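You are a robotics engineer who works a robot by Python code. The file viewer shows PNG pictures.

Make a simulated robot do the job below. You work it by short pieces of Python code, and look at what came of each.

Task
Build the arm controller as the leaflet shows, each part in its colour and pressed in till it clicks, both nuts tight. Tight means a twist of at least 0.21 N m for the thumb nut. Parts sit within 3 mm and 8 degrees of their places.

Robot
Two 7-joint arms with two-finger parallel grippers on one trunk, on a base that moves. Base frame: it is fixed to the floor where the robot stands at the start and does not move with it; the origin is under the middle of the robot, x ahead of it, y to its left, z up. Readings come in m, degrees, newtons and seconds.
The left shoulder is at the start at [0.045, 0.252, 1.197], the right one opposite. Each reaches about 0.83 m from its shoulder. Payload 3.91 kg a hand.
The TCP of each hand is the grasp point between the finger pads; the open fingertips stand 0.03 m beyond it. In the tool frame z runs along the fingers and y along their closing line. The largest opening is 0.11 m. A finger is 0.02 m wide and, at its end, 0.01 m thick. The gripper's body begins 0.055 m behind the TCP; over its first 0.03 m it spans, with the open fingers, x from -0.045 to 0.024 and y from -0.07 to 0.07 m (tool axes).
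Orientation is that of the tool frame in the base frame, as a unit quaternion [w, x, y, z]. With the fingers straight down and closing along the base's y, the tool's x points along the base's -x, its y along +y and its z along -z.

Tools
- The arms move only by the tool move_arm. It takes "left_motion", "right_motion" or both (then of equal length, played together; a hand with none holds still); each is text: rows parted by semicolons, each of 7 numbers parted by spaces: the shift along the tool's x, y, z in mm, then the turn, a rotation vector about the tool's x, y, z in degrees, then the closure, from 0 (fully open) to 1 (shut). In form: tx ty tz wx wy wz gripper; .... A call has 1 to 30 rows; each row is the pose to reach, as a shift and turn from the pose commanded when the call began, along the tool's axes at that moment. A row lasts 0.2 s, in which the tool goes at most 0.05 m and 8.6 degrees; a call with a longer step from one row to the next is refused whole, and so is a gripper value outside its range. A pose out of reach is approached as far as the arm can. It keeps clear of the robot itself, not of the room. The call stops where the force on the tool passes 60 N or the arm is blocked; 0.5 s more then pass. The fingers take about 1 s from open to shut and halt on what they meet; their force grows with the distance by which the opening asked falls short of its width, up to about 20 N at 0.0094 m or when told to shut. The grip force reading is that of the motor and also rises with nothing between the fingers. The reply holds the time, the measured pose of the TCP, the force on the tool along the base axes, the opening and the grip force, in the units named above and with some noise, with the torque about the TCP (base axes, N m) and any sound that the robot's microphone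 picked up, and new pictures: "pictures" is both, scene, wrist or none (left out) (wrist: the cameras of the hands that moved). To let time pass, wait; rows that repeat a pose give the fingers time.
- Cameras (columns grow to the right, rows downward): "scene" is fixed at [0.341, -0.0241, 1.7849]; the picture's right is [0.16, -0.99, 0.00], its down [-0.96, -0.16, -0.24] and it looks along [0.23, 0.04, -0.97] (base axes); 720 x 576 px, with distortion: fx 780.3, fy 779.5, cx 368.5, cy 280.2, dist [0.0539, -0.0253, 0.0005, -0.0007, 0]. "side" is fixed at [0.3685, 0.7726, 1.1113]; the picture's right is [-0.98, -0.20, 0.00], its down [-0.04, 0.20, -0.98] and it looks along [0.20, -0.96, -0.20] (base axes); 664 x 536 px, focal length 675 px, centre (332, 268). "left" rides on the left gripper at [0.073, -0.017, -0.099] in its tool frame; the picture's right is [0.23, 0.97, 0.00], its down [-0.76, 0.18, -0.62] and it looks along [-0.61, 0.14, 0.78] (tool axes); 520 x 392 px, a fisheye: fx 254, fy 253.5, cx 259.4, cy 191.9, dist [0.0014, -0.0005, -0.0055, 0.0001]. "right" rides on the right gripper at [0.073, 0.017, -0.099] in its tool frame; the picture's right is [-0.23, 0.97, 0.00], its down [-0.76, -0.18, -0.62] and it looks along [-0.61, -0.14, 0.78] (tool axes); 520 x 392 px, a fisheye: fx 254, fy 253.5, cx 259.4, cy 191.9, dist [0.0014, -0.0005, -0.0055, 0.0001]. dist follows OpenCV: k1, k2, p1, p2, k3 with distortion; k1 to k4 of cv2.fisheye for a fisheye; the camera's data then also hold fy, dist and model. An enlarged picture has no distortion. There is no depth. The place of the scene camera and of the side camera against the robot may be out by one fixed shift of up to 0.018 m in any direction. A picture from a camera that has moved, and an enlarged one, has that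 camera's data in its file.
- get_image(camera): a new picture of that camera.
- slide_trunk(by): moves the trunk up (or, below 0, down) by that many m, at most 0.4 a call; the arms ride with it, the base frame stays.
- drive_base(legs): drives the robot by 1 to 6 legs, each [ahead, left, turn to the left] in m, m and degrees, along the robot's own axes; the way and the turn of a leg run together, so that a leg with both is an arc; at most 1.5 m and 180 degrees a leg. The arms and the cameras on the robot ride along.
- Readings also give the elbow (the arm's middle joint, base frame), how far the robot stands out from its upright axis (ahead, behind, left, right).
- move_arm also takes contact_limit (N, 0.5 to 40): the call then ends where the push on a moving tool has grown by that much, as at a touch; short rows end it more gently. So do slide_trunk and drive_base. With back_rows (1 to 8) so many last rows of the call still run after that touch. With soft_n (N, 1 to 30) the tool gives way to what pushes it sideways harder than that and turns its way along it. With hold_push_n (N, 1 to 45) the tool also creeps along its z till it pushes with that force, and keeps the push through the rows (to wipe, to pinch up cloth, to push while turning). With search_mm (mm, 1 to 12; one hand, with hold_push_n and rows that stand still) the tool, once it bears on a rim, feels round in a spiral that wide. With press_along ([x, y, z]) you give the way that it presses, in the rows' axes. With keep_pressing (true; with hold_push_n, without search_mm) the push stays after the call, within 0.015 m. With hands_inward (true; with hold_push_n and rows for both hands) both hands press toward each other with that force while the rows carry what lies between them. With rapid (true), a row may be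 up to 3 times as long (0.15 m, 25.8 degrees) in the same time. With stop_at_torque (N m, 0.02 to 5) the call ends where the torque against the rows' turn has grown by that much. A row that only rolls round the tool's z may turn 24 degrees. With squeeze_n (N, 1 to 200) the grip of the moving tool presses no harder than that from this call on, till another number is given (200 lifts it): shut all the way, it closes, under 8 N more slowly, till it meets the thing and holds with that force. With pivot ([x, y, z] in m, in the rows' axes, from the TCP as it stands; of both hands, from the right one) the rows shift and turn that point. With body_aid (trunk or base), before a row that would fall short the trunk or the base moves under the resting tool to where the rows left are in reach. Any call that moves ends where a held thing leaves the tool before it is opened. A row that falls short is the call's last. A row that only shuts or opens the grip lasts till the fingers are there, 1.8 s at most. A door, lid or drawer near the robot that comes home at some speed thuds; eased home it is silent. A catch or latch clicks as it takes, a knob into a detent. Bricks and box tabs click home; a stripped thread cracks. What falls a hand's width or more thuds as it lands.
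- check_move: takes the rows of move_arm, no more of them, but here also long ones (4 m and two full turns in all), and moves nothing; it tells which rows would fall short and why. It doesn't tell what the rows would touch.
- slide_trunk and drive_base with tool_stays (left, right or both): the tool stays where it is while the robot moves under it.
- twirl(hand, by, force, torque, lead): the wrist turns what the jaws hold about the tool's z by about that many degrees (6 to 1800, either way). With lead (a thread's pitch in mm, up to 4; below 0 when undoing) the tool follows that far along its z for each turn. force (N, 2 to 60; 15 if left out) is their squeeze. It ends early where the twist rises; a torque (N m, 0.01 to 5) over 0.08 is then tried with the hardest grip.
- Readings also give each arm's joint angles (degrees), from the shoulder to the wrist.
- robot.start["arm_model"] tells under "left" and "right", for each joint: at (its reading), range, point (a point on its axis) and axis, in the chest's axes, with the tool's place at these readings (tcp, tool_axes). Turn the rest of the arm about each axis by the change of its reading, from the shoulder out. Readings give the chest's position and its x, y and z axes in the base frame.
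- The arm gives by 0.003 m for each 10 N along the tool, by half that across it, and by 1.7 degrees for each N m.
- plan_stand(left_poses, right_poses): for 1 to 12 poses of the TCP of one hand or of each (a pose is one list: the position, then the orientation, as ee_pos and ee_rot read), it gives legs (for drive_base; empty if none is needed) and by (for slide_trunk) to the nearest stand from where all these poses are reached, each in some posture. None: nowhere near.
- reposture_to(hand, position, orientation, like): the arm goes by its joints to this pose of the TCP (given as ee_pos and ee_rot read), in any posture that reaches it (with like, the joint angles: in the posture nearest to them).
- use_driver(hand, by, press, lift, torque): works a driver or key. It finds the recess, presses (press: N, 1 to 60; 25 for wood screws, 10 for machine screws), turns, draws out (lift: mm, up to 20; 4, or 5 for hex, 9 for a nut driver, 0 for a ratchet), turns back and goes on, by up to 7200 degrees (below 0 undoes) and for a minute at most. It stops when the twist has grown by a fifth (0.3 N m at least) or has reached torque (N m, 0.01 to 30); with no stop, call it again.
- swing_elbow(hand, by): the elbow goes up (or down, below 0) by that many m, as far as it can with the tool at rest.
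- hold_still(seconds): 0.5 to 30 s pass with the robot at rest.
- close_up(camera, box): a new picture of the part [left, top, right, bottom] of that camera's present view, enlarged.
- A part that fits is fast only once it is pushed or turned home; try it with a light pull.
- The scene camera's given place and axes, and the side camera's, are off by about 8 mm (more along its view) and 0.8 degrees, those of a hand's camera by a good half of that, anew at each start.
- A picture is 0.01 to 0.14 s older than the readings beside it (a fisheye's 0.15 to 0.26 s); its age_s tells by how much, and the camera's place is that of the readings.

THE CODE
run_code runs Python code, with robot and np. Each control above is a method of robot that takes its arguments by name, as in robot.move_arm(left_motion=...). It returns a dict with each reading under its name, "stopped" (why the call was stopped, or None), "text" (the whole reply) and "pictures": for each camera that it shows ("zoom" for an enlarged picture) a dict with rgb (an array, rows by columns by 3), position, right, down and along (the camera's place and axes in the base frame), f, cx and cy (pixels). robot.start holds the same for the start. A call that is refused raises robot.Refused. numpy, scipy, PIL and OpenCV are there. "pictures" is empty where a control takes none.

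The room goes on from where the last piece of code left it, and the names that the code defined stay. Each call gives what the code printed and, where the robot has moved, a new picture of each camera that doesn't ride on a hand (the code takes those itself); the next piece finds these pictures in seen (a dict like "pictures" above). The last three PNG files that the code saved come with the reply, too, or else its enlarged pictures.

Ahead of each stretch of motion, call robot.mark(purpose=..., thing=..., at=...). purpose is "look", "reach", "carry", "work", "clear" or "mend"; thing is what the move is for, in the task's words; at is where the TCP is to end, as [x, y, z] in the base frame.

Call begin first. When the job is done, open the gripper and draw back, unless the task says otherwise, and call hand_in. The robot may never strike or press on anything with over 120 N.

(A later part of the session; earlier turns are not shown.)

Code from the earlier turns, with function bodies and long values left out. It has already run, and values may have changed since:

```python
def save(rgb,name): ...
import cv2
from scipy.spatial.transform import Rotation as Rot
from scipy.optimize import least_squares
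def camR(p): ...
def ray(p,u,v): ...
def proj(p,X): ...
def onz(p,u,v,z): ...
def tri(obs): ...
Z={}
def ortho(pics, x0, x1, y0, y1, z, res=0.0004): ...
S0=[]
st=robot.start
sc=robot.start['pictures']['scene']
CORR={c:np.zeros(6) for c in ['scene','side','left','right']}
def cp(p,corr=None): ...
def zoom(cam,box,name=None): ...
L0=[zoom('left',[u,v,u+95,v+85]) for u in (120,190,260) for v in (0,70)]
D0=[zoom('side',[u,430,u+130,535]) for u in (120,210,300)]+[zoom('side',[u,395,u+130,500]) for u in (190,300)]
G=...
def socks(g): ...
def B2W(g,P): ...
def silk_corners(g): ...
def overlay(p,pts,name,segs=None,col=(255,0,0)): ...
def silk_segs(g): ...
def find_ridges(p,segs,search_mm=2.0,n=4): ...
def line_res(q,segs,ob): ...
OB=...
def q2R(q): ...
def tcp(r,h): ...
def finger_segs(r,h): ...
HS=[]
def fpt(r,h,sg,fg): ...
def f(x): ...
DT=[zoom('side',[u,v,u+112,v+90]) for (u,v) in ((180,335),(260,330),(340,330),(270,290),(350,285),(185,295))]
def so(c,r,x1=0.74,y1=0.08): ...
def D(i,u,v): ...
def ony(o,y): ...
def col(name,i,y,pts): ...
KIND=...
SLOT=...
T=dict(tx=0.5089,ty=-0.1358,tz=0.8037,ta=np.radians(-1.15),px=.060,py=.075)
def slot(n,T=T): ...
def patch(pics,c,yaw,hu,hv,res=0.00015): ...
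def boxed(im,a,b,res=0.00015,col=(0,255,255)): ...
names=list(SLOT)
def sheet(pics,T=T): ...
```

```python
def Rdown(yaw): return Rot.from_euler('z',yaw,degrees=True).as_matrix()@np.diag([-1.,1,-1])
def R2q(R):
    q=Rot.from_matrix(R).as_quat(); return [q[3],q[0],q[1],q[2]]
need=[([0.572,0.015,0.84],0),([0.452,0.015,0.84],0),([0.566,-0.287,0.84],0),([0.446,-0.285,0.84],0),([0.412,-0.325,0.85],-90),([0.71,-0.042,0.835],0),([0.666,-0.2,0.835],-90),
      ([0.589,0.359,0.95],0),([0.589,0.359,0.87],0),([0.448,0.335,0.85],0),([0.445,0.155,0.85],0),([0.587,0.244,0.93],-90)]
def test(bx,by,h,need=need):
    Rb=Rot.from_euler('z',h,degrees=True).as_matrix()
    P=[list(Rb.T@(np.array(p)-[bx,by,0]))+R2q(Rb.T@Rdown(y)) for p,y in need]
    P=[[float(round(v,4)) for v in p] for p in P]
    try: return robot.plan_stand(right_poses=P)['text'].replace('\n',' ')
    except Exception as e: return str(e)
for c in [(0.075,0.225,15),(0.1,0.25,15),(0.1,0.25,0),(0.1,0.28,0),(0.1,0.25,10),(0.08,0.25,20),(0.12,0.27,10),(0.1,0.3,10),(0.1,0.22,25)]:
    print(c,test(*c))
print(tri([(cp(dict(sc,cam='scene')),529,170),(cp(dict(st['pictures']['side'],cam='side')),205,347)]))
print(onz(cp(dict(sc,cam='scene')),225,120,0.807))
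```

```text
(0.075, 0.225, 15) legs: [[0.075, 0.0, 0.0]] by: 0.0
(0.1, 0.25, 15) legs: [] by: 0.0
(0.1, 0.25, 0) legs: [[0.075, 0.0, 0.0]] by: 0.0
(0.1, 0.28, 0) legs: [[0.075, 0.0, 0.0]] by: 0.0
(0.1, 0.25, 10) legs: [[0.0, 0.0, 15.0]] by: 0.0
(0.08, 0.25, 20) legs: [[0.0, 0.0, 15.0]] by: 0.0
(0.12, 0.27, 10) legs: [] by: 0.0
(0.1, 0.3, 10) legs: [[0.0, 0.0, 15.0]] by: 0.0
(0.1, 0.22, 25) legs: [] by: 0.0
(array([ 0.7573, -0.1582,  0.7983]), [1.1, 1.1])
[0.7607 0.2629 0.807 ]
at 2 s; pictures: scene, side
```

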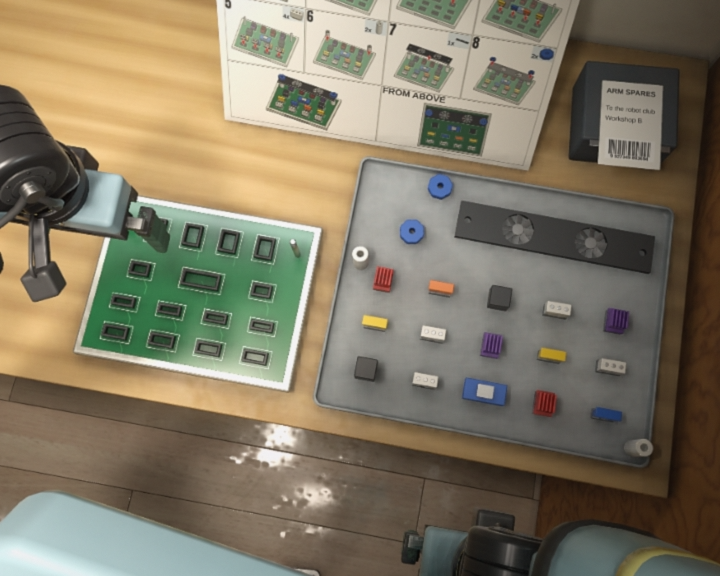

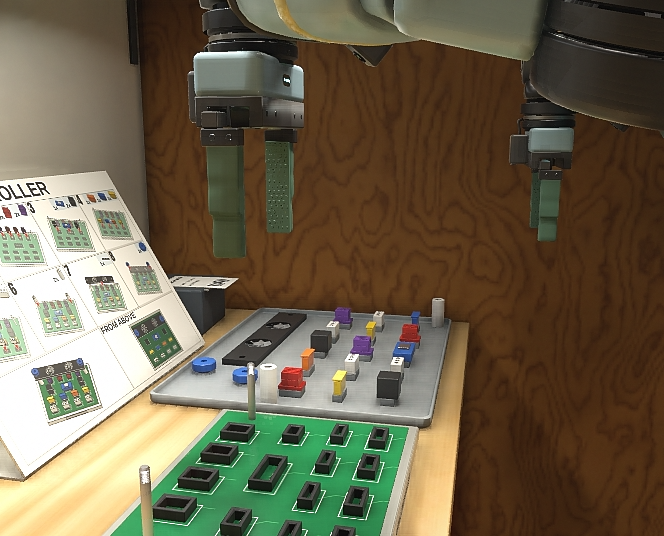

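```python
def rel_row(p0,R0,p,R,g):
    t=R0.T@(np.array(p)-p0)*1000; w=np.degrees(Rot.from_matrix(R0.T@R).as_rotvec())
    return " ".join(f"{v:.2f}" for v in list(t)+list(w))+f" {g:.4f}"
def vcheck(bx,by,h,seq):
    Rb=Rot.from_euler('z',h,degrees=True).as_matrix(); p0,R0,_=tcp(st,'right')
    rows=[rel_row(p0,R0,Rb.T@(np.array(p)-[bx,by,0]),Rb.T@Rdown(y),0) for p,y in seq]
    return robot.check_move(right_motion=";".join(rows))['text']
seq1=[([0.508,-0.136,0.9],0),([0.508,-0.136,0.84],0),([0.589,0.316,0.9],0),([0.589,0.316,0.85],0),([0.566,-0.287,0.84],0),([0.445,0.155,0.85],0),([0.446,-0.285,0.84],0),([0.448,0.335,0.85],0),([0.452,0.015,0.84],0)]
seq2=[([0.508,-0.136,0.9],0),([0.412,-0.325,0.85],-90),([0.589,0.359,0.95],0),([0.666,-0.2,0.835],-90),([0.587,0.244,0.93],-90),([0.71,-0.042,0.835],0),([0.589,0.359,0.90],0)]
seq3=[([0.508,-0.136,0.9],0),([0.412,-0.325,0.85],90),([0.589,0.359,0.95],0),([0.666,-0.2,0.835],90),([0.587,0.244,0.93],90)]
for c in [(0.12,0.25,18),(0.12,0.27,15),(0.14,0.27,15),(0.12,0.24,25)]:
    print(c,test(*c))
    for sq in(seq1,seq2,seq3): print('   ',vcheck(*c,sq))
p0,R0,_=tcp(st,'left')
for p in ([0.25,0.30,1.02],[0.27,0.36,1.0],[0.25,0.38,0.95]):
    print(p,robot.check_move(left_motion=rel_row(p0,R0,p,Rdown(0),0))['text'])
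```

```text
(0.12, 0.25, 18) legs: [] by: 0.0
    right hand would fall short: row 1, 2, 3 (row 1: joint 1, 4 at its end (1 is at the shoulder); short by 0.369 m and 17.0 degrees; another posture of the arm reaches the last pose; with body_aid the robot looks for a place from which the rows are in reach)
    right hand would fall short: row 1, 2, 3 (row 1: joint 1, 4 at its end (1 is at the shoulder); short by 0.369 m and 17.0 degrees; another posture of the arm reaches the last pose; with body_aid the robot looks for a place from which the rows are in reach)
    right hand would fall short: row 1, 2, 3, 4, 5 (row 1: joint 1, 4 at its end (1 is at the shoulder); short by 0.369 m and 17.0 degrees; another posture of the arm reaches the last pose; with body_aid the robot looks for a place from which the rows are in reach)
(0.12, 0.27, 15) legs: [] by: 0.0
    right hand would fall short: row 1, 2, 3 (row 1: joint 1, 4 at its end (1 is at the shoulder); short by 0.372 m and 14.0 degrees; another posture of the arm reaches the last pose; with body_aid the robot looks for a place from which the rows are in reach)
    right hand would fall short: row 1, 2, 3 (row 1: joint 1, 4 at its end (1 is at the shoulder); short by 0.372 m and 14.0 degrees; another posture of the arm reaches the last pose; with body_aid the robot looks for a place from which the rows are in reach)
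    right hand would fall short: row 1, 2, 3, 4, 5 (row 1: joint 1, 4 at its end (1 is at the shoulder); short by 0.372 m and 14.0 degrees; another posture of the arm reaches the last pose; with body_aid the robot looks for a place from which the rows are in reach)
(0.14, 0.27, 15) legs: [] by: 0.0
    right hand would fall short: row 1, 2, 3, 7 (row 1: joint 1, 4 at its end (1 is at the shoulder); short by 0.37 m and 14.0 degrees; another posture of the arm reaches the last pose; with body_aid the robot looks for a place from which the rows are in reach)
    right hand would fall short: row 1, 2, 3 (row 1: joint 1, 4 at its end (1 is at the shoulder); short by 0.37 m and 14.0 degrees; another posture of the arm reaches the last pose; with body_aid the robot looks for a place from which the rows are in reach)
    right hand would fall short: row 1, 2, 3, 4, 5 (row 1: joint 1, 4 at its end (1 is at the shoulder); short by 0.37 m and 14.0 degrees; another posture of the arm reaches the last pose; with body_aid the robot looks for a place from which the rows are in reach)
(0.12, 0.24, 25) legs: [[-0.075, 0.0, 0.0], [0.0, 0.0, 15.0]] by: 0.0
    right hand would fall short: row 1, 2, 3, 7, 8, 9 (row 1: joint 1, 4 at its end (1 is at the shoulder); short by 0.397 m and 24.0 degrees; the last pose is in reach with the trunk moved by 0.05 m; with body_aid the robot looks for a place from which the rows are in reach)
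    right hand would fall short: row 1, 2, 3 (row 1: joint 1, 4 at its end (1 is at the shoulder); short by 0.397 m and 24.0 degrees; another posture of the arm reaches the last pose; with body_aid the robot looks for a place from which the rows are in reach)
    right hand would fall short: row 1, 2, 3, 4, 5 (row 1: joint 1, 4 at its end (1 is at the shoulder); short by 0.397 m and 24.0 degrees; another posture of the arm reaches the last pose; with body_aid the robot looks for a place from which the rows are in reach)
[0.25, 0.3, 1.02] left hand would fall short: row 1 (row 1: joint 4 at its end (1 is at the shoulder); short by 0.046 m and 0.0 degrees; the last pose is in reach with the trunk moved by -0.2 m; with body_aid the robot looks for a place from which the rows are in reach)
[0.27, 0.36, 1.0] left hand would fall short: row 1 (row 1: joint 4 at its end (1 is at the shoulder); short by 0.008 m and 0.0 degrees; the last pose is in reach with the trunk moved by 0.05 m; with body_aid the robot looks for a place from which the rows are in reach)
[0.25, 0.38, 0.95] left hand would fall short: row 1 (row 1: joint 4 at its end (1 is at the shoulder); short by 0.016 m and 0.0 degrees; the last pose is in reach with the trunk moved by 0.05 m; with body_aid the robot looks for a place from which the rows are in reach)
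at 2 s; pictures: scene, side
```

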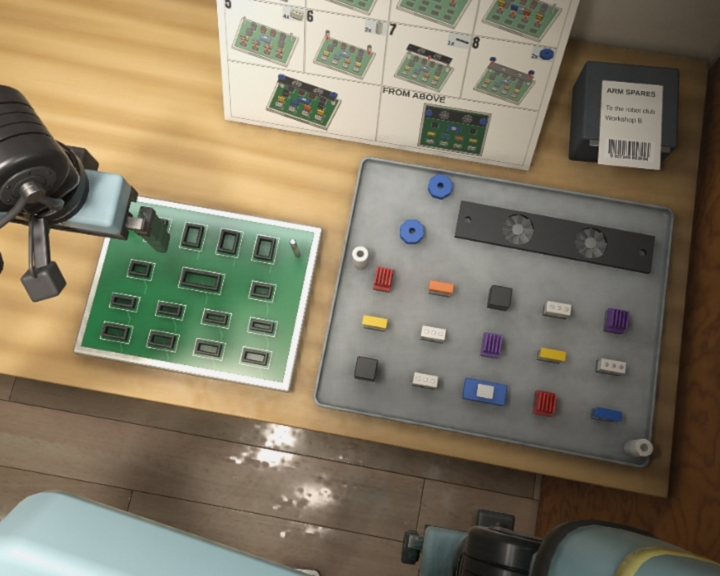

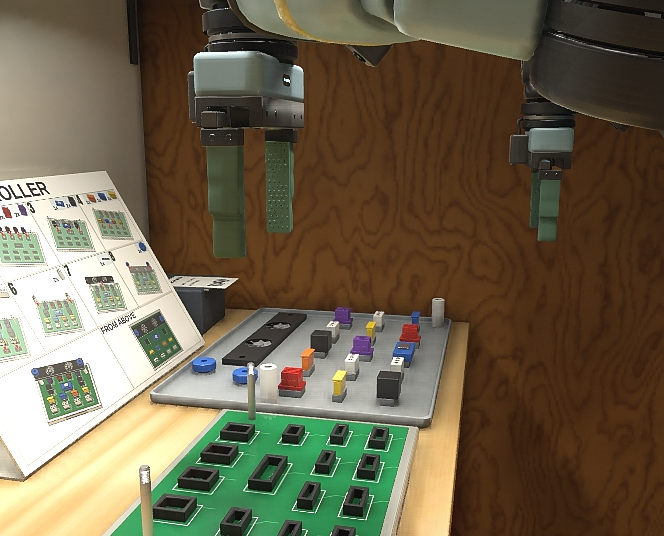

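```python
AM=st['arm_model']
def fk(h,qd,chest):
    m=AM[h]; R=np.eye(3); t=np.zeros(3); pts=[]
    for i in range(7):
        a=np.array(m['axis'][i]); a=a/np.linalg.norm(a); c=np.array(m['point'][i]); pts.append(R@c+t)
        Ri=Rot.from_rotvec(a*np.radians(qd[i]-m['at'][i])).as_matrix(); t=R@(c-Ri@c)+t; R=R@Ri
    cP,cR=chest
    return cR@(R@np.array(m['tcp'])+t)+cP, cR@R@np.array(m['tool_axes']).T, np.array(pts)@cR.T+cP
def chest_of(r): return np.array(r['chest position']),np.array(r['chest axes']).T
print(fk('right',st['right_joint angles'],chest_of(st))[:2])
def chest_at(bx,by,h):
    Rb=Rot.from_euler('z',h,degrees=True).as_matrix(); c,R=chest_of(st); return Rb@c+[bx,by,0],Rb@R
def ik(h,p,R,chest,q0,w=0.002,qref=None):
    rg=np.array(AM[h]['range']); mid=rg.mean(1); half=(rg[:,1]-rg[:,0])/2
    def f(q):
        P,RR,_=fk(h,q,chest)
        e=(q-mid)/half
        return np.r_[(P-p)*10,Rot.from_matrix(R.T@RR).as_rotvec()*2,w*10*e**3]
    s=least_squares(f,np.clip(q0,rg[:,0]+.1,rg[:,1]-.1),bounds=(rg[:,0],rg[:,1]),x_scale=30)
    return s.x,np.linalg.norm(s.fun[:6])
for c in [(0.12,0.25,18),(0.12,0.27,12)]:
    ch=chest_at(*c); print(c); q=np.array([100,47,-68,94,-94,100,-100.])
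    for p,y in need:
        qq,e=ik('right',np.array(p),Rdown(y),ch,q); pts=fk('right',qq,ch)[2]
        print(p,y,qq.round(0),round(e,3),'elbow',pts[3].round(2),'reach',np.linalg.norm(pts[5]-pts[1]).round(3))
```

```text
(array([ 0.2744, -0.1212,  1.0222]), array([[-1.    ,  0.    ,  0.001 ],
       [ 0.0001,  1.    , -0.0004],
       [-0.001 , -0.0004, -1.    ]]))
(0.12, 0.25, 18)
[0.572, 0.015, 0.84] 0 [  75.   74.  -82.  120. -112.   73. -113.] 0.0 elbow [ 0.43 -0.24  1.13] reach 0.37
[0.452, 0.015, 0.84] 0 [  52.   81.  -71.  141. -126.   73.  -98.] 0.0 elbow [ 0.39 -0.27  1.13] reach 0.269
[0.566, -0.287, 0.84] 0 [  53.  101.  -75.   94.  -81.   48. -171.] 0.0 elbow [ 0.33 -0.3   1.23] reach 0.48
[0.446, -0.285, 0.84] 0 [  48.  115.  -88.  112.  -85.   29. -167.] 0.001 elbow [ 0.29 -0.29  1.3 ] reach 0.407
[0.412, -0.325, 0.85] -90 [  35.  119.  -88.  109.  -62.   19. -101.] 0.0 elbow [ 0.3  -0.28  1.33] reach 0.419
[0.71, -0.042, 0.835] 0 [  85.   66.  -87.   88.  -99.   71. -139.] 0.0 elbow [ 0.47 -0.21  1.13] reach 0.504
[0.666, -0.2, 0.835] -90 [ 61.  83. -65.  86. -94.  66. -70.] 0.0 elbow [ 0.39 -0.27  1.15] reach 0.51
[0.589, 0.359, 0.95] 0 [ 111.   18. -101.   93.  -90.   79.  -87.] 0.0 elbow [0.57 0.06 1.2 ] reach 0.486
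[0.589, 0.359, 0.87] 0 [ 101.   16. -101.   88.  -99.   76.  -88.] 0.0 elbow [0.57 0.06 1.14] reach 0.501
[0.448, 0.335, 0.85] 0 [  98.   16. -106.  113. -109.   77.  -62.] 0.0 elbow [0.56 0.06 1.12] reach 0.405
[0.445, 0.155, 0.85] 0 [  86.   51. -101.  138. -122.   82.  -72.] 0.0 elbow [ 0.52 -0.14  1.1 ] reach 0.288
[0.587, 0.244, 0.93] -90 [ 107.   37. -100.  110.  -96.   80.    1.] 0.0 elbow [ 0.56 -0.06  1.18] reach 0.416
(0.12, 0.27, 12)
[0.572, 0.015, 0.84] 0 [  82.   68.  -88.  116. -110.   74. -118.] 0.0 elbow [ 0.41 -0.23  1.13] reach 0.393
[0.452, 0.015, 0.84] 0 [  63.   77.  -79.  138. -123.   75. -104.] 0.0 elbow [ 0.36 -0.26  1.13] reach 0.289
[0.566, -0.287, 0.84] 0 [  74.   92.  -86.   88.  -88.   59. -172.] 0.016 elbow [ 0.3  -0.29  1.19] reach 0.501
[0.446, -0.285, 0.84] 0 [  48.  109.  -79.  108.  -85.   38. -169.] 0.0 elbow [ 0.25 -0.29  1.27] reach 0.426
[0.412, -0.325, 0.85] -90 [ 35. 114. -78. 105. -69.  28. -96.] 0.0 elbow [ 0.26 -0.28  1.31] reach 0.437
[0.71, -0.042, 0.835] 0 [  90.   58.  -90.   81.  -98.   71. -144.] 0.0 elbow [ 0.46 -0.19  1.13] reach 0.527
[0.666, -0.2, 0.835] -90 [ 76.  74. -76.  78. -95.  69. -74.] 0.0 elbow [ 0.38 -0.25  1.14] reach 0.534
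[0.589, 0.359, 0.95] 0 [ 111.   13. -101.   89.  -89.   79.  -92.] 0.0 elbow [0.55 0.06 1.2 ] reach 0.498
[0.589, 0.359, 0.87] 0 [ 101.   12. -101.   85.  -98.   76.  -93.] 0.0 elbow [0.54 0.06 1.14] reach 0.513
[0.448, 0.335, 0.85] 0 [  98.   13. -107.  111. -108.   77.  -66.] 0.0 elbow [0.54 0.05 1.12] reach 0.411
[0.445, 0.155, 0.85] 0 [  89.   48. -102.  135. -120.   81.  -78.] 0.0 elbow [ 0.48 -0.14  1.1 ] reach 0.302
[0.587, 0.244, 0.93] -90 [ 108.   32. -101.  106.  -95.   79.   -3.] 0.0 elbow [ 0.54 -0.05  1.18] reach 0.433
at 2 s; pictures: none, as the robot has not moved
```

```python
Y=-91
seqA=[([0.56,0.12,0.95],-30),([0.54,-0.05,0.92],-70),([0.508,-0.136,0.9],Y),([0.508,-0.136,0.845],Y),([0.589,0.316,0.9],Y),([0.589,0.316,0.86],Y),([0.566,-0.287,0.9],Y),([0.566,-0.287,0.845],Y),([0.445,0.155,0.9],Y),([0.446,-0.285,0.9],Y),([0.448,0.335,0.9],Y),([0.448,0.335,0.86],Y),([0.452,0.015,0.9],Y)]
seqB=[([0.56,0.12,0.95],-30),([0.54,-0.05,0.92],-70),([0.412,-0.325,0.86],Y),([0.52,-0.05,0.94],Y),([0.589,0.359,0.95],Y),([0.666,-0.2,0.835],Y),([0.587,0.244,0.93],Y),([0.71,-0.042,0.835],Y),([0.589,0.359,0.93],Y),([0.589,0.359,0.90],Y)]
need2=[(p,Y) for p,y in need]
for c in [(0.10,0.26,12),(0.10,0.25,15),(0.09,0.25,18),(0.11,0.28,10),(0.10,0.28,15),(0.12,0.30,10)]:
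    print(c,test(*c,need2))
    for sq in(seqA,seqB): print('   ',vcheck(*c,sq))
p0,R0,_=tcp(st,'left')
for p,y in (([0.30,0.42,1.0],0),([0.27,0.45,1.0],0),([0.25,0.48,1.02],30),([0.30,0.40,0.98],0)):
    print(p,robot.check_move(left_motion=rel_row(p0,R0,p,Rdown(y),0))['text'])
scc=cp(dict(sc,cam='scene'));print('wall foot',onz(scc,541,480,0),onz(scc,538,520,0),'table',onz(scc,668,496,0.80),onz(scc,703,58,0.80),onz(scc,0,374,0.80))
```

```text
(0.1, 0.26, 12) legs: [[0.0, 0.0, 15.0]] by: 0.0
    every row is in reach
    every row is in reach
(0.1, 0.25, 15) legs: [] by: 0.0
    every row is in reach
    every row is in reach
(0.09, 0.25, 18) legs: [[0.0, 0.0, 15.0]] by: 0.0
    every row is in reach
    every row is in reach
(0.11, 0.28, 10) legs: [[0.0, 0.0, 15.0]] by: 0.0
    every row is in reach
    every row is in reach
(0.1, 0.28, 15) legs: [] by: 0.0
    every row is in reach
    every row is in reach
(0.12, 0.3, 10) legs: [] by: 0.0
    every row is in reach
    every row is in reach
[0.3, 0.42, 1.0] every row is in reach
[0.27, 0.45, 1.0] every row is in reach
[0.25, 0.48, 1.02] every row is in reach
[0.3, 0.4, 0.98] every row is in reach
wall foot [ 0.3656 -0.3831  0.    ] [ 0.2804 -0.3858  0.    ] table [ 0.3626 -0.3735  0.8   ] [ 0.9591 -0.375   0.8   ] [0.3746 0.475  0.8   ]
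at 2 s; pictures: scene, side
```

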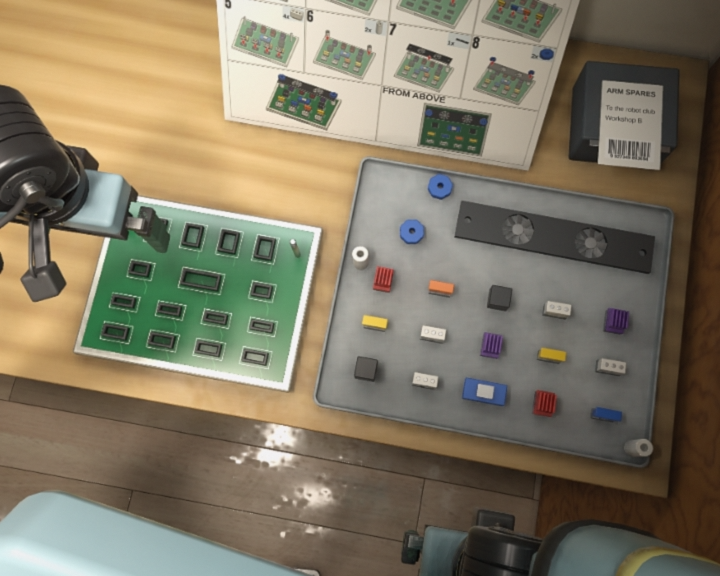

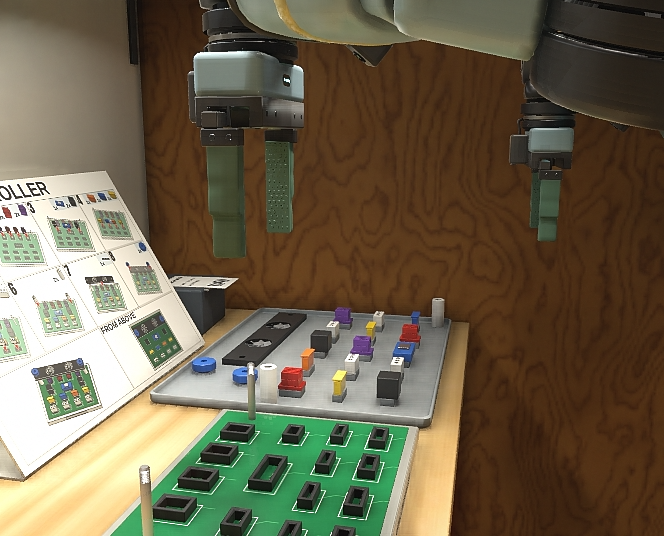

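```python
from scipy.spatial.transform import Slerp
LAST=HS[-1]
def upd(r):
    global LAST
    if 'right_ee_pos' in r: LAST=r
    return r
def brief(r,h='right'):
    p,R,w=tcp(r,h); e=np.degrees(Rot.from_matrix(R@Rdown(0).T).as_rotvec()); yaw=np.degrees(np.arctan2(-R[1,0],-R[0,0]))
    tilt=np.degrees(R[:2,2])
    skip=('clock','left_','right_','trunk','robot x','stands','chest')
    extra=[l for l in r['text'].split('\n') if not l.startswith(skip)]
    print(f"t={r['clock']} pos={p} yaw={yaw:.2f} tilt={tilt.round(2)} w={w} gf={r[h+'_gripper_force']} F={r[h+'_wrist_force']} Fm={r.get(h+'_mean force')} M={r[h+'_moment']} stop={r['stopped']} {extra}")
def smooth_path(pts,rad=0.03,n=12):
    pts=[np.array(p,float) for p in pts]; out=[pts[0]]
    for i in range(1,len(pts)-1):
        a,b,c=pts[i-1],pts[i],pts[i+1]; la,lc=np.linalg.norm(b-a),np.linalg.norm(c-b)
        rr=rad[i-1] if isinstance(rad,(list,tuple)) else rad
        if la<1e-6 or lc<1e-6: continue
        A=b+(a-b)/la*min(rr,la*(0.98 if i==1 else .5)); C=b+(c-b)/lc*min(rr,lc*(0.98 if i==len(pts)-2 else .5))
        for t in np.linspace(0,1,n): out.append((1-t)**2*A+2*t*(1-t)*b+t*t*C)
    out.append(pts[-1]); return np.array(out)
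def plan(h,way,R1,g0,g1=None,rad=0.03,vmax=0.042,v0=0.012,v1=0.008,rspan=(0,1),gspan=(0,1),hold=0,r=None):
    p0,R0,_=tcp(r or LAST,h); g1=g0 if g1 is None else g1
    P=smooth_path([p0]+list(way),rad); s=np.r_[0,np.cumsum(np.linalg.norm(np.diff(P,axis=0),axis=1))]; L=s[-1]
    rv=Rot.from_matrix(R0.T@R1).as_rotvec(); ang=np.degrees(np.linalg.norm(rv))
    ss=np.linspace(0,L,400); v=np.minimum(vmax,np.minimum(np.sqrt(v0**2+2*0.012*ss),np.sqrt(v1**2+2*0.009*(L-ss))))
    tt=np.r_[0,np.cumsum(np.diff(ss)/v[1:])]; n=max(1,int(np.ceil(tt[-1])),int(np.ceil(ang/7.8/(rspan[1]-rspan[0]))))
    rows=[]
    for k in range(1,n+1):
        u=k/n; d=np.interp(u*tt[-1],tt,ss) if L>0 else 0; p=np.array([np.interp(d,s,P[:,j]) for j in range(3)])
        fr=np.clip((u-rspan[0])/(rspan[1]-rspan[0]),0,1); fg=np.clip((u-gspan[0])/(gspan[1]-gspan[0]),0,1)
        rows.append(rel_row(p0,R0,p,R0@Rot.from_rotvec(rv*fr).as_matrix(),g0+(g1-g0)*fg))
    return rows+[rows[-1]]*hold
def run(rows,h='right',check=True,quiet=False,**kw):
    m={h+'_motion':";".join(rows)}
    if check:
        t=robot.check_move(**m)['text']
        if 'every row is in reach' not in t: raise RuntimeError(t)
    r=upd(robot.move_arm(**m,**kw))
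    if not quiet: brief(r,h)
    return r
def gw(w): return float(np.clip(1-w/0.11,0,1))
robot.mark(purpose='clear',thing='left hand, out of the way of the board',at=[0.26,0.46,1.01])
r=run(plan('left',[[0.40,0.40,1.05],[0.26,0.46,1.01]],Rdown(15),0,rad=0.1),'left'); print(r['left_elbow'],r['stands out'])
robot.mark(purpose='reach',thing='stand from which the right hand reaches tray and board',at=[0.396,0.223,1.022])
th=np.radians(15); # an arc leg: way along the robot's own axes while turning
Mx=np.array([[np.sin(th),-(1-np.cos(th))],[1-np.cos(th),np.sin(th)]])/th
leg=np.linalg.solve(Mx,[0.10,0.27]); print(leg)
```

```text
t=4.2 pos=[0.2619 0.4567 1.0097] yaw=15.17 tilt=[-0.11 -0.02] w=0.1099 gf=0.1 F=[-0.4, 0.3, 0.0] Fm=None M=[0.04, 0.01, 0.03] stop=None ["left joints allow a turn about the tool's z of: [30.0, -300.0]"]
[-0.0206, 0.5789, 1.2287] [0.331, 0.28, 0.647, 0.373]
[0.1348 0.2554]
at 4 s; pictures: scene, side
```

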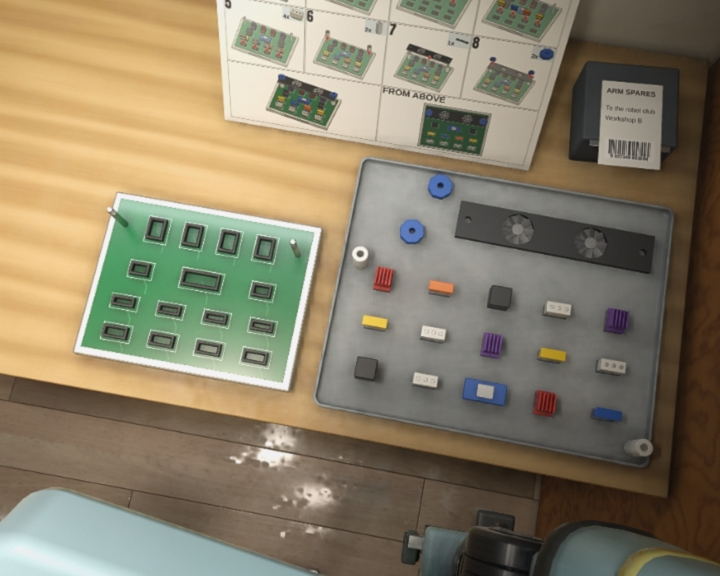

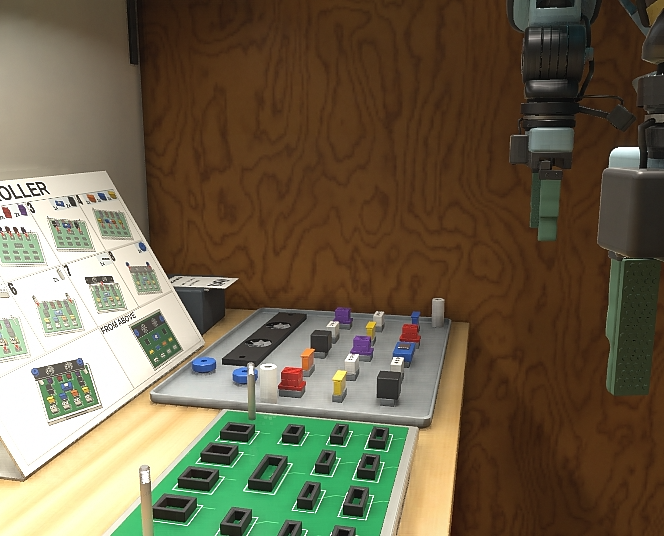

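```python
print(r['text'])
pl=robot.get_image(camera='left')['pictures']['left']; pl['cam']='left'
p,R,w=tcp(r,'left'); print('cam in tool',R.T@(pl['position']-p), (R.T@camR(pl)).T)
p,R,w=tcp(st,'left'); print('cam in tool',R.T@(st['pictures']['left']['position']-p),(R.T@camR(st['pictures']['left'])).T)
print('fk',fk('left',r['left_joint angles'],chest_of(r))[0],fk('left',st['left_joint angles'],chest_of(st))[0])
S1=[zoom('scene',[u,v,u+125,v+100]) for u in (70,150,215) for v in (180,245,305)]
Z['dfl2']=zoom('side',[550,290,664,410]); r_l2=r
overlay(Z['dfl2'],None,'a.png',finger_segs(r,'left')); save(pl['rgb'],'b.png'); save(S1[0]['rgb'],'c.png')
```

```text
clock: 4.2
left_ee_pos: [0.2619, 0.4567, 1.0097]
left_ee_rot: [-0.001, -0.132, 0.991, 0.0]
left_wrist_force: [-0.4, 0.3, 0.0]
left_moment: [0.04, 0.01, 0.03]
left_width: 0.1099
left_gripper_force: 0.1
left_joint angles: [89.3, 107.8, -72.3, 135.7, -87.2, 84.0, -136.1]
left_elbow: [-0.0206, 0.5789, 1.2287]
right_ee_pos: [0.2734, -0.1222, 1.0223]
right_ee_rot: [0.002, -0.001, 1.0, 0.0]
right_wrist_force: [1.0, 0.1, 0.5]
right_moment: [0.01, 0.03, 0.0]
right_width: 0.1101
right_gripper_force: 0.1
right_joint angles: [168.5, 10.8, -140.3, 142.6, -59.7, 32.0, -92.8]
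right_elbow: [0.2409, -0.2956, 1.4644]
left joints allow a turn about the tool's z of: [30.0, -300.0]
trunk travel left (down, up): [-0.454, 0.06]
robot x, y, heading: [0.0015, -0.0004, -0.0]
stands out: [0.331, 0.28, 0.647, 0.373]
chest position: [0.0264, -0.0, 1.203]
chest axes: [[0.9388, 0.0, -0.3444], [0.0, 1.0, 0.0], [0.3444, 0.0, 0.9388]]
cam in tool [ 0.0713 -0.0182 -0.0987] [[ 0.227   0.9739  0.0026]
 [-0.7602  0.1789 -0.6245]
 [-0.6087  0.1398  0.781 ]]
cam in tool [ 0.0716 -0.0176 -0.0996] [[ 0.2258  0.9742 -0.0007]
 [-0.7627  0.1763 -0.6222]
 [-0.606   0.141   0.7828]]
fk [0.2611 0.457  1.0104] [0.5219 0.2921 1.0676]
at 4 s; pictures: a.png, b.png, c.png
```

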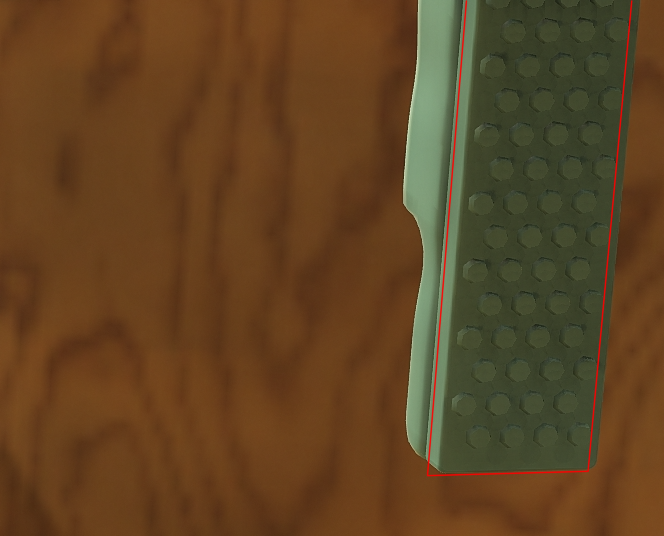

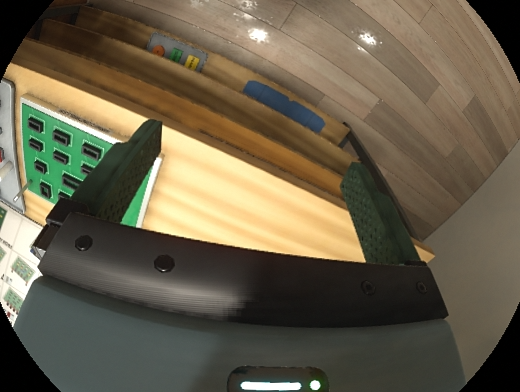

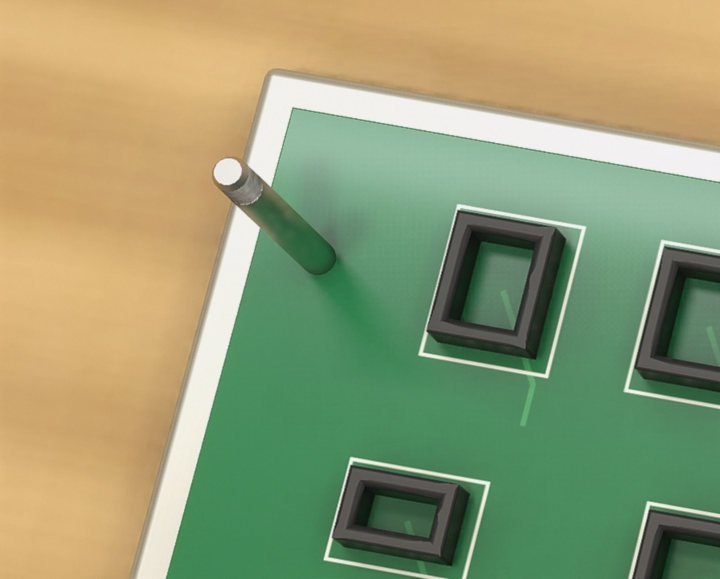

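```python
r=upd(robot.drive_base(legs=[[0.130,0.256,15]])); print(r['text'])
pr=robot.get_image(camera='right')['pictures']['right']; pr['cam']='right'; save(pr['rgb'],'a.png')
print(r['pictures']['scene']['position'])
```

```text
clock: 7.0
left_ee_pos: [0.2326, 0.7667, 1.012]
left_ee_rot: [-0.001, -0.261, 0.965, 0.0]
left_wrist_force: [0.4, 0.1, 0.5]
left_moment: [0.02, 0.0, -0.01]
left_width: 0.1099
left_gripper_force: 0.0
left_joint angles: [89.3, 107.7, -72.2, 135.6, -87.1, 84.1, -136.1]
left_elbow: [-0.0711, 0.8088, 1.2308]
right_ee_pos: [0.3953, 0.2098, 1.0226]
right_ee_rot: [0.0, -0.132, 0.991, 0.001]
right_wrist_force: [-0.4, 0.5, 0.0]
right_moment: [0.0, 0.01, 0.01]
right_width: 0.1101
right_gripper_force: 0.0
right_joint angles: [168.5, 10.8, -140.3, 142.6, -59.7, 32.0, -92.8]
right_elbow: [0.4083, 0.0361, 1.4613]
trunk travel left (down, up): [-0.453, 0.061]
robot x, y, heading: [0.1, 0.2571, 15.1]
stands out: [0.331, 0.28, 0.646, 0.375]
chest position: [0.125, 0.2632, 1.2041]
chest axes: [[0.9062, 0.2457, -0.3442], [-0.2614, 0.9652, 0.0009], [0.3324, 0.0892, 0.9389]]
[ 0.341  -0.0241  1.7849]
at 7 s; pictures: scene, side, a.png
```

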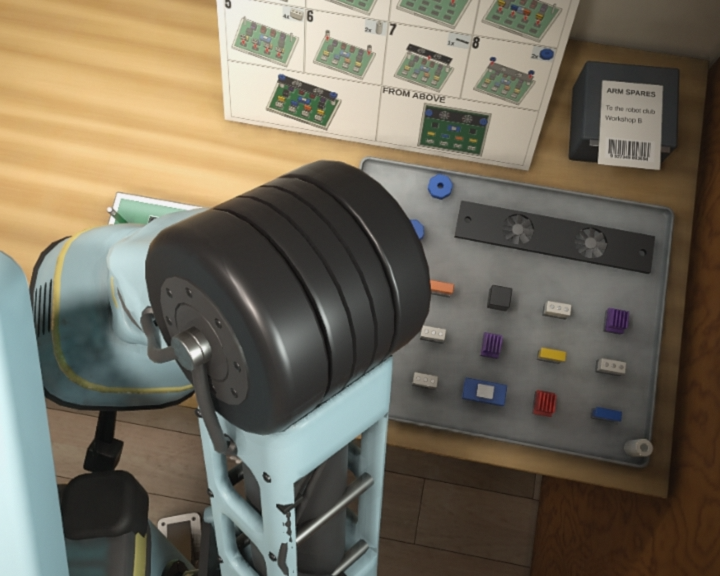

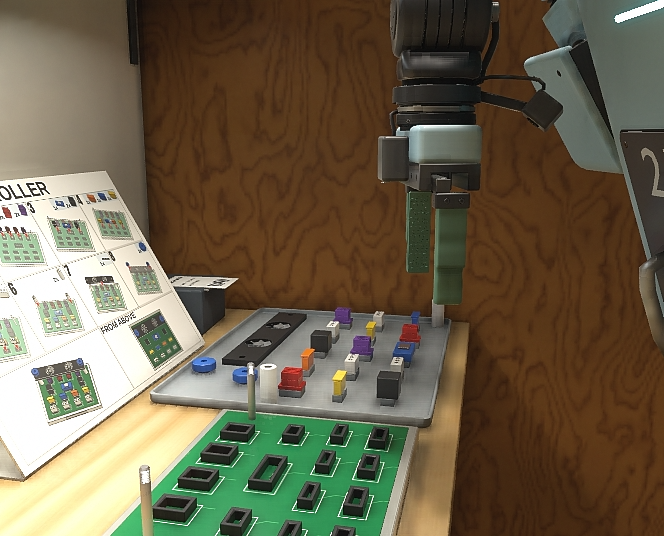

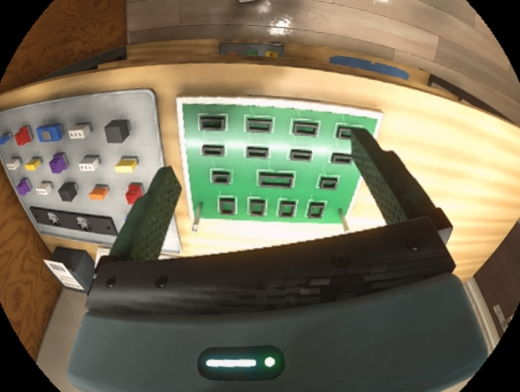

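```python
def zoom_at(cam,X,half_px,name=None):
    base={'right':(520,392),'left':(520,392),'scene':(720,576),'side':(664,536)}[cam]
    p=dict(robot.get_image(camera=cam)['pictures'][cam],cam=cam) if cam in('left','right') else dict(st['pictures'][cam],cam=cam)
    u,v=proj(cp(p),X)[0]; hu=half_px; hv=half_px*(1 if cam in('left','right') else 0.8)
    u=np.clip(u,hu,base[0]-hu); v=np.clip(v,hv,base[1]-hv)
    return zoom(cam,[u-hu,v-hv,u+hu,v+hv],name)
def pnp(pics,search=2.0,prior=(0.003,0.005),segs=None,verbose=True):
    c0=CORR['right'].copy(); c=c0.copy(); sg=silk_segs(G) if segs is None else segs; obs=[]
    for it in range(2):
        CORR['right']=c
        obs=[(p,find_ridges(p,sg,search if it==0 else 0.8)) for p in pics]; obs=[o for o in obs if len(o[1])>3]
        CORR['right']=c0
        f=lambda x:np.concatenate([line_res(cp(p,{'right':x}),sg,ob)/0.5 for p,ob in obs]+[(x-c0)/np.repeat(prior,3)])
        s=least_squares(f,c,x_scale=0.01,loss='soft_l1'); c=s.x
    if verbose: print('n',sum(len(o[1]) for o in obs),'med',np.median(np.abs(s.fun))*.5,'corr',c[:3]*1000,np.degrees(c[3:]),'sd',np.sqrt(np.diag(np.linalg.inv(s.jac.T@s.jac)))*1000)
    return c,obs
POSES=[]
R1p=[zoom('right',[u,100,u+100,225]) for u in (185,270)]
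c,obs=pnp(R1p); POSES.append((LAST,obs)); print('old',CORR['right'][:3]*1000,np.degrees(CORR['right'][3:]))
def camtool(r,p):
    P,R,w=tcp(r,'right'); return R.T@(p['position']-P)*1000, np.degrees(Rot.from_matrix((R.T@camR(p))@MR0.T).as_rotvec())
MR0=tcp(st,'right')[1].T@camR(st['pictures']['right'])
print(camtool(st,st['pictures']['right']),camtool(LAST,R1p[0]))
Z['dfr2']=zoom('side',[380,200,490,310]); r_r2=LAST
overlay(Z['dfr2'],None,'a.png',finger_segs(LAST,'right')); overlay(R1p[0],silk_corners(G),'b.png');
```

```text
n 190 med 0.11390540999984666 corr [-1.1634 -4.0795 -2.6022] [ 0.0276  0.4777 -0.446 ] sd [0.3038 0.3041 0.1061 0.8185 0.7946 0.4556]
old [-4.0448 -1.6401 -4.8915] [ 0.0556  0.5116 -0.3821]
(array([ 72.2661,  19.345 , -98.9899]), array([0., 0., 0.])) (array([  72.2194,   20.7266, -100.9782]), array([ 0.1832, -0.2069, -0.1042]))
at 7 s; pictures: a.png, b.png
```

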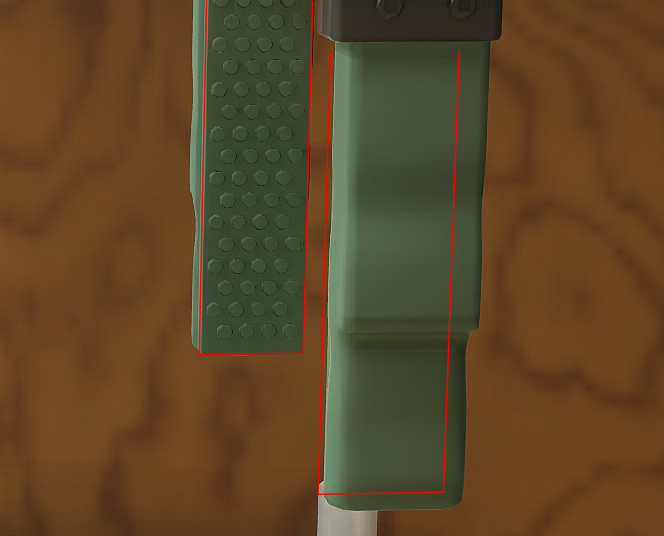

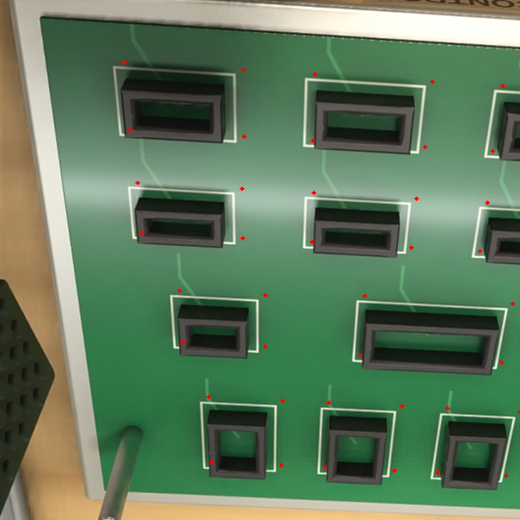

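```python
def mount_of(r,p,c):
    q=cp(p,{'right':c}); P,R,w=tcp(r,'right'); return R.T@(q['position']-P), R.T@camR(q)
m0=mount_of(st,R0p:=[p for p,ob in OB if p['cam']=='right'][0],CORR['right']); m1=mount_of(LAST,R1p[0],c)
print(m0[0]*1000,m1[0]*1000,np.degrees(Rot.from_matrix(m1[1]@m0[1].T).as_rotvec()))
for i in range(2):
    p=robot.get_image(camera='right')['pictures']['right']; print(camtool(LAST,p))
```

```text
[  77.401    16.401  -101.8082] [  77.1698   20.6895 -100.4696] [ 0.2541 -0.2195 -0.1332]
(array([  72.2194,   20.7266, -100.9782]), array([ 0.1832, -0.2069, -0.1042]))
(array([  72.2194,   20.7266, -100.9782]), array([ 0.1832, -0.2069, -0.1042]))
at 7 s; pictures: none, as the robot has not moved
```

```python
YT=-90+np.degrees(T['ta']); YB=-90+np.degrees(G['ba'])
s=slot('purple2'); tgt=[s[0],s[1],0.882]
robot.mark(purpose='reach',thing='purple driver',at=[s[0],s[1],0.849])
rows=plan('right',[[0.54,0.14,0.975],[0.53,-0.06,0.94],[s[0],s[1],0.915],tgt],Rdown(YT),0,gw(0.036),rad=[0.12,0.06,0.02],vmax=0.035,rspan=(0,0.9),gspan=(0.2,0.8))
print(len(rows)); r=run(rows); print(r['right_elbow'],r['right_joint angles'],r['stands out'])
pr=robot.get_image(camera='right')['pictures']['right']; pr['cam']='right'; save(pr['rgb'],'a.png'); print(camtool(r,pr))
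```

```text
16
t=10.6 pos=[ 0.509  -0.1339  0.8817] yaw=-91.30 tilt=[-0.   -0.16] w=0.0358 gf=0.1 F=[0.5, -0.2, -0.1] Fm=None M=[0.02, -0.03, 0.03] stop=None ["right joints allow a turn about the tool's z of: [220.0, -120.0]"]
[0.2689, -0.301, 1.1696] [126.0, 100.1, -128.1, 122.4, -104.9, 73.1, -48.1] [0.352, 0.28, 0.647, 0.652]
(array([  74.1069,   16.4241, -100.4095]), array([ 0.0346, -0.2285, -0.2114]))
at 11 s; pictures: scene, side, a.png
```

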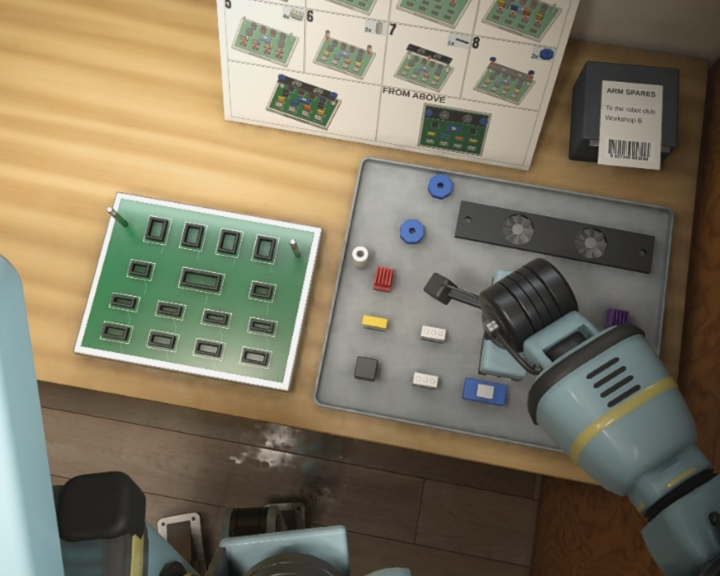

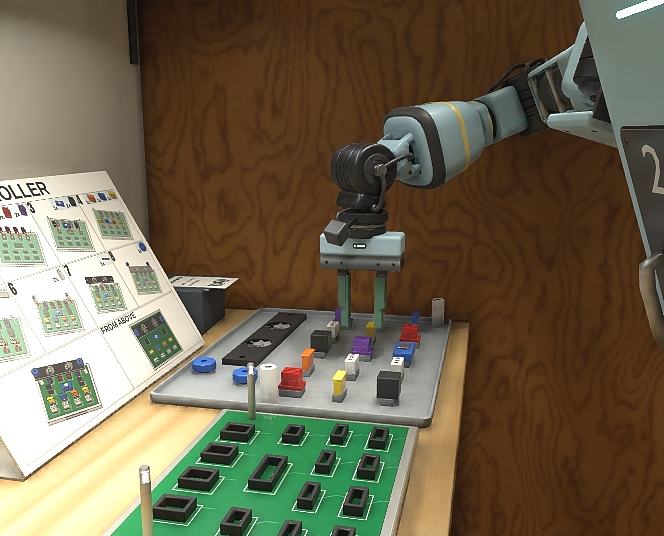

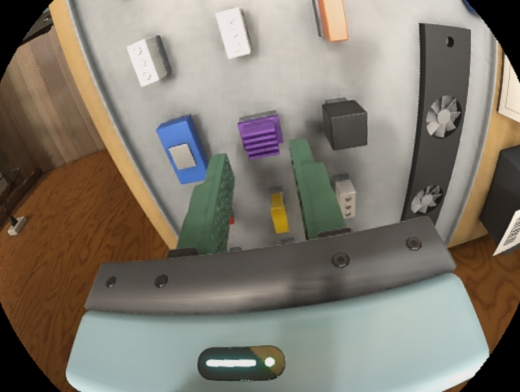

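```python
r_h1=LAST
Z['h1a']=zoom('right',[200,100,330,250],'a.png')
Z['h1s']=zoom('side',[310,275,422,365]); overlay(Z['h1s'],None,'b.png',finger_segs(LAST,'right'))
H1=[zoom('right',b) for b in ([120,0,260,110],[240,0,380,110],[145,100,295,195],[240,85,380,235])]
# leaflet, as far as the hand camera sees it from here
zoom('right',[440,0,520,150],'c.png');
```

```text
at 11 s; pictures: a.png, b.png, c.png
```

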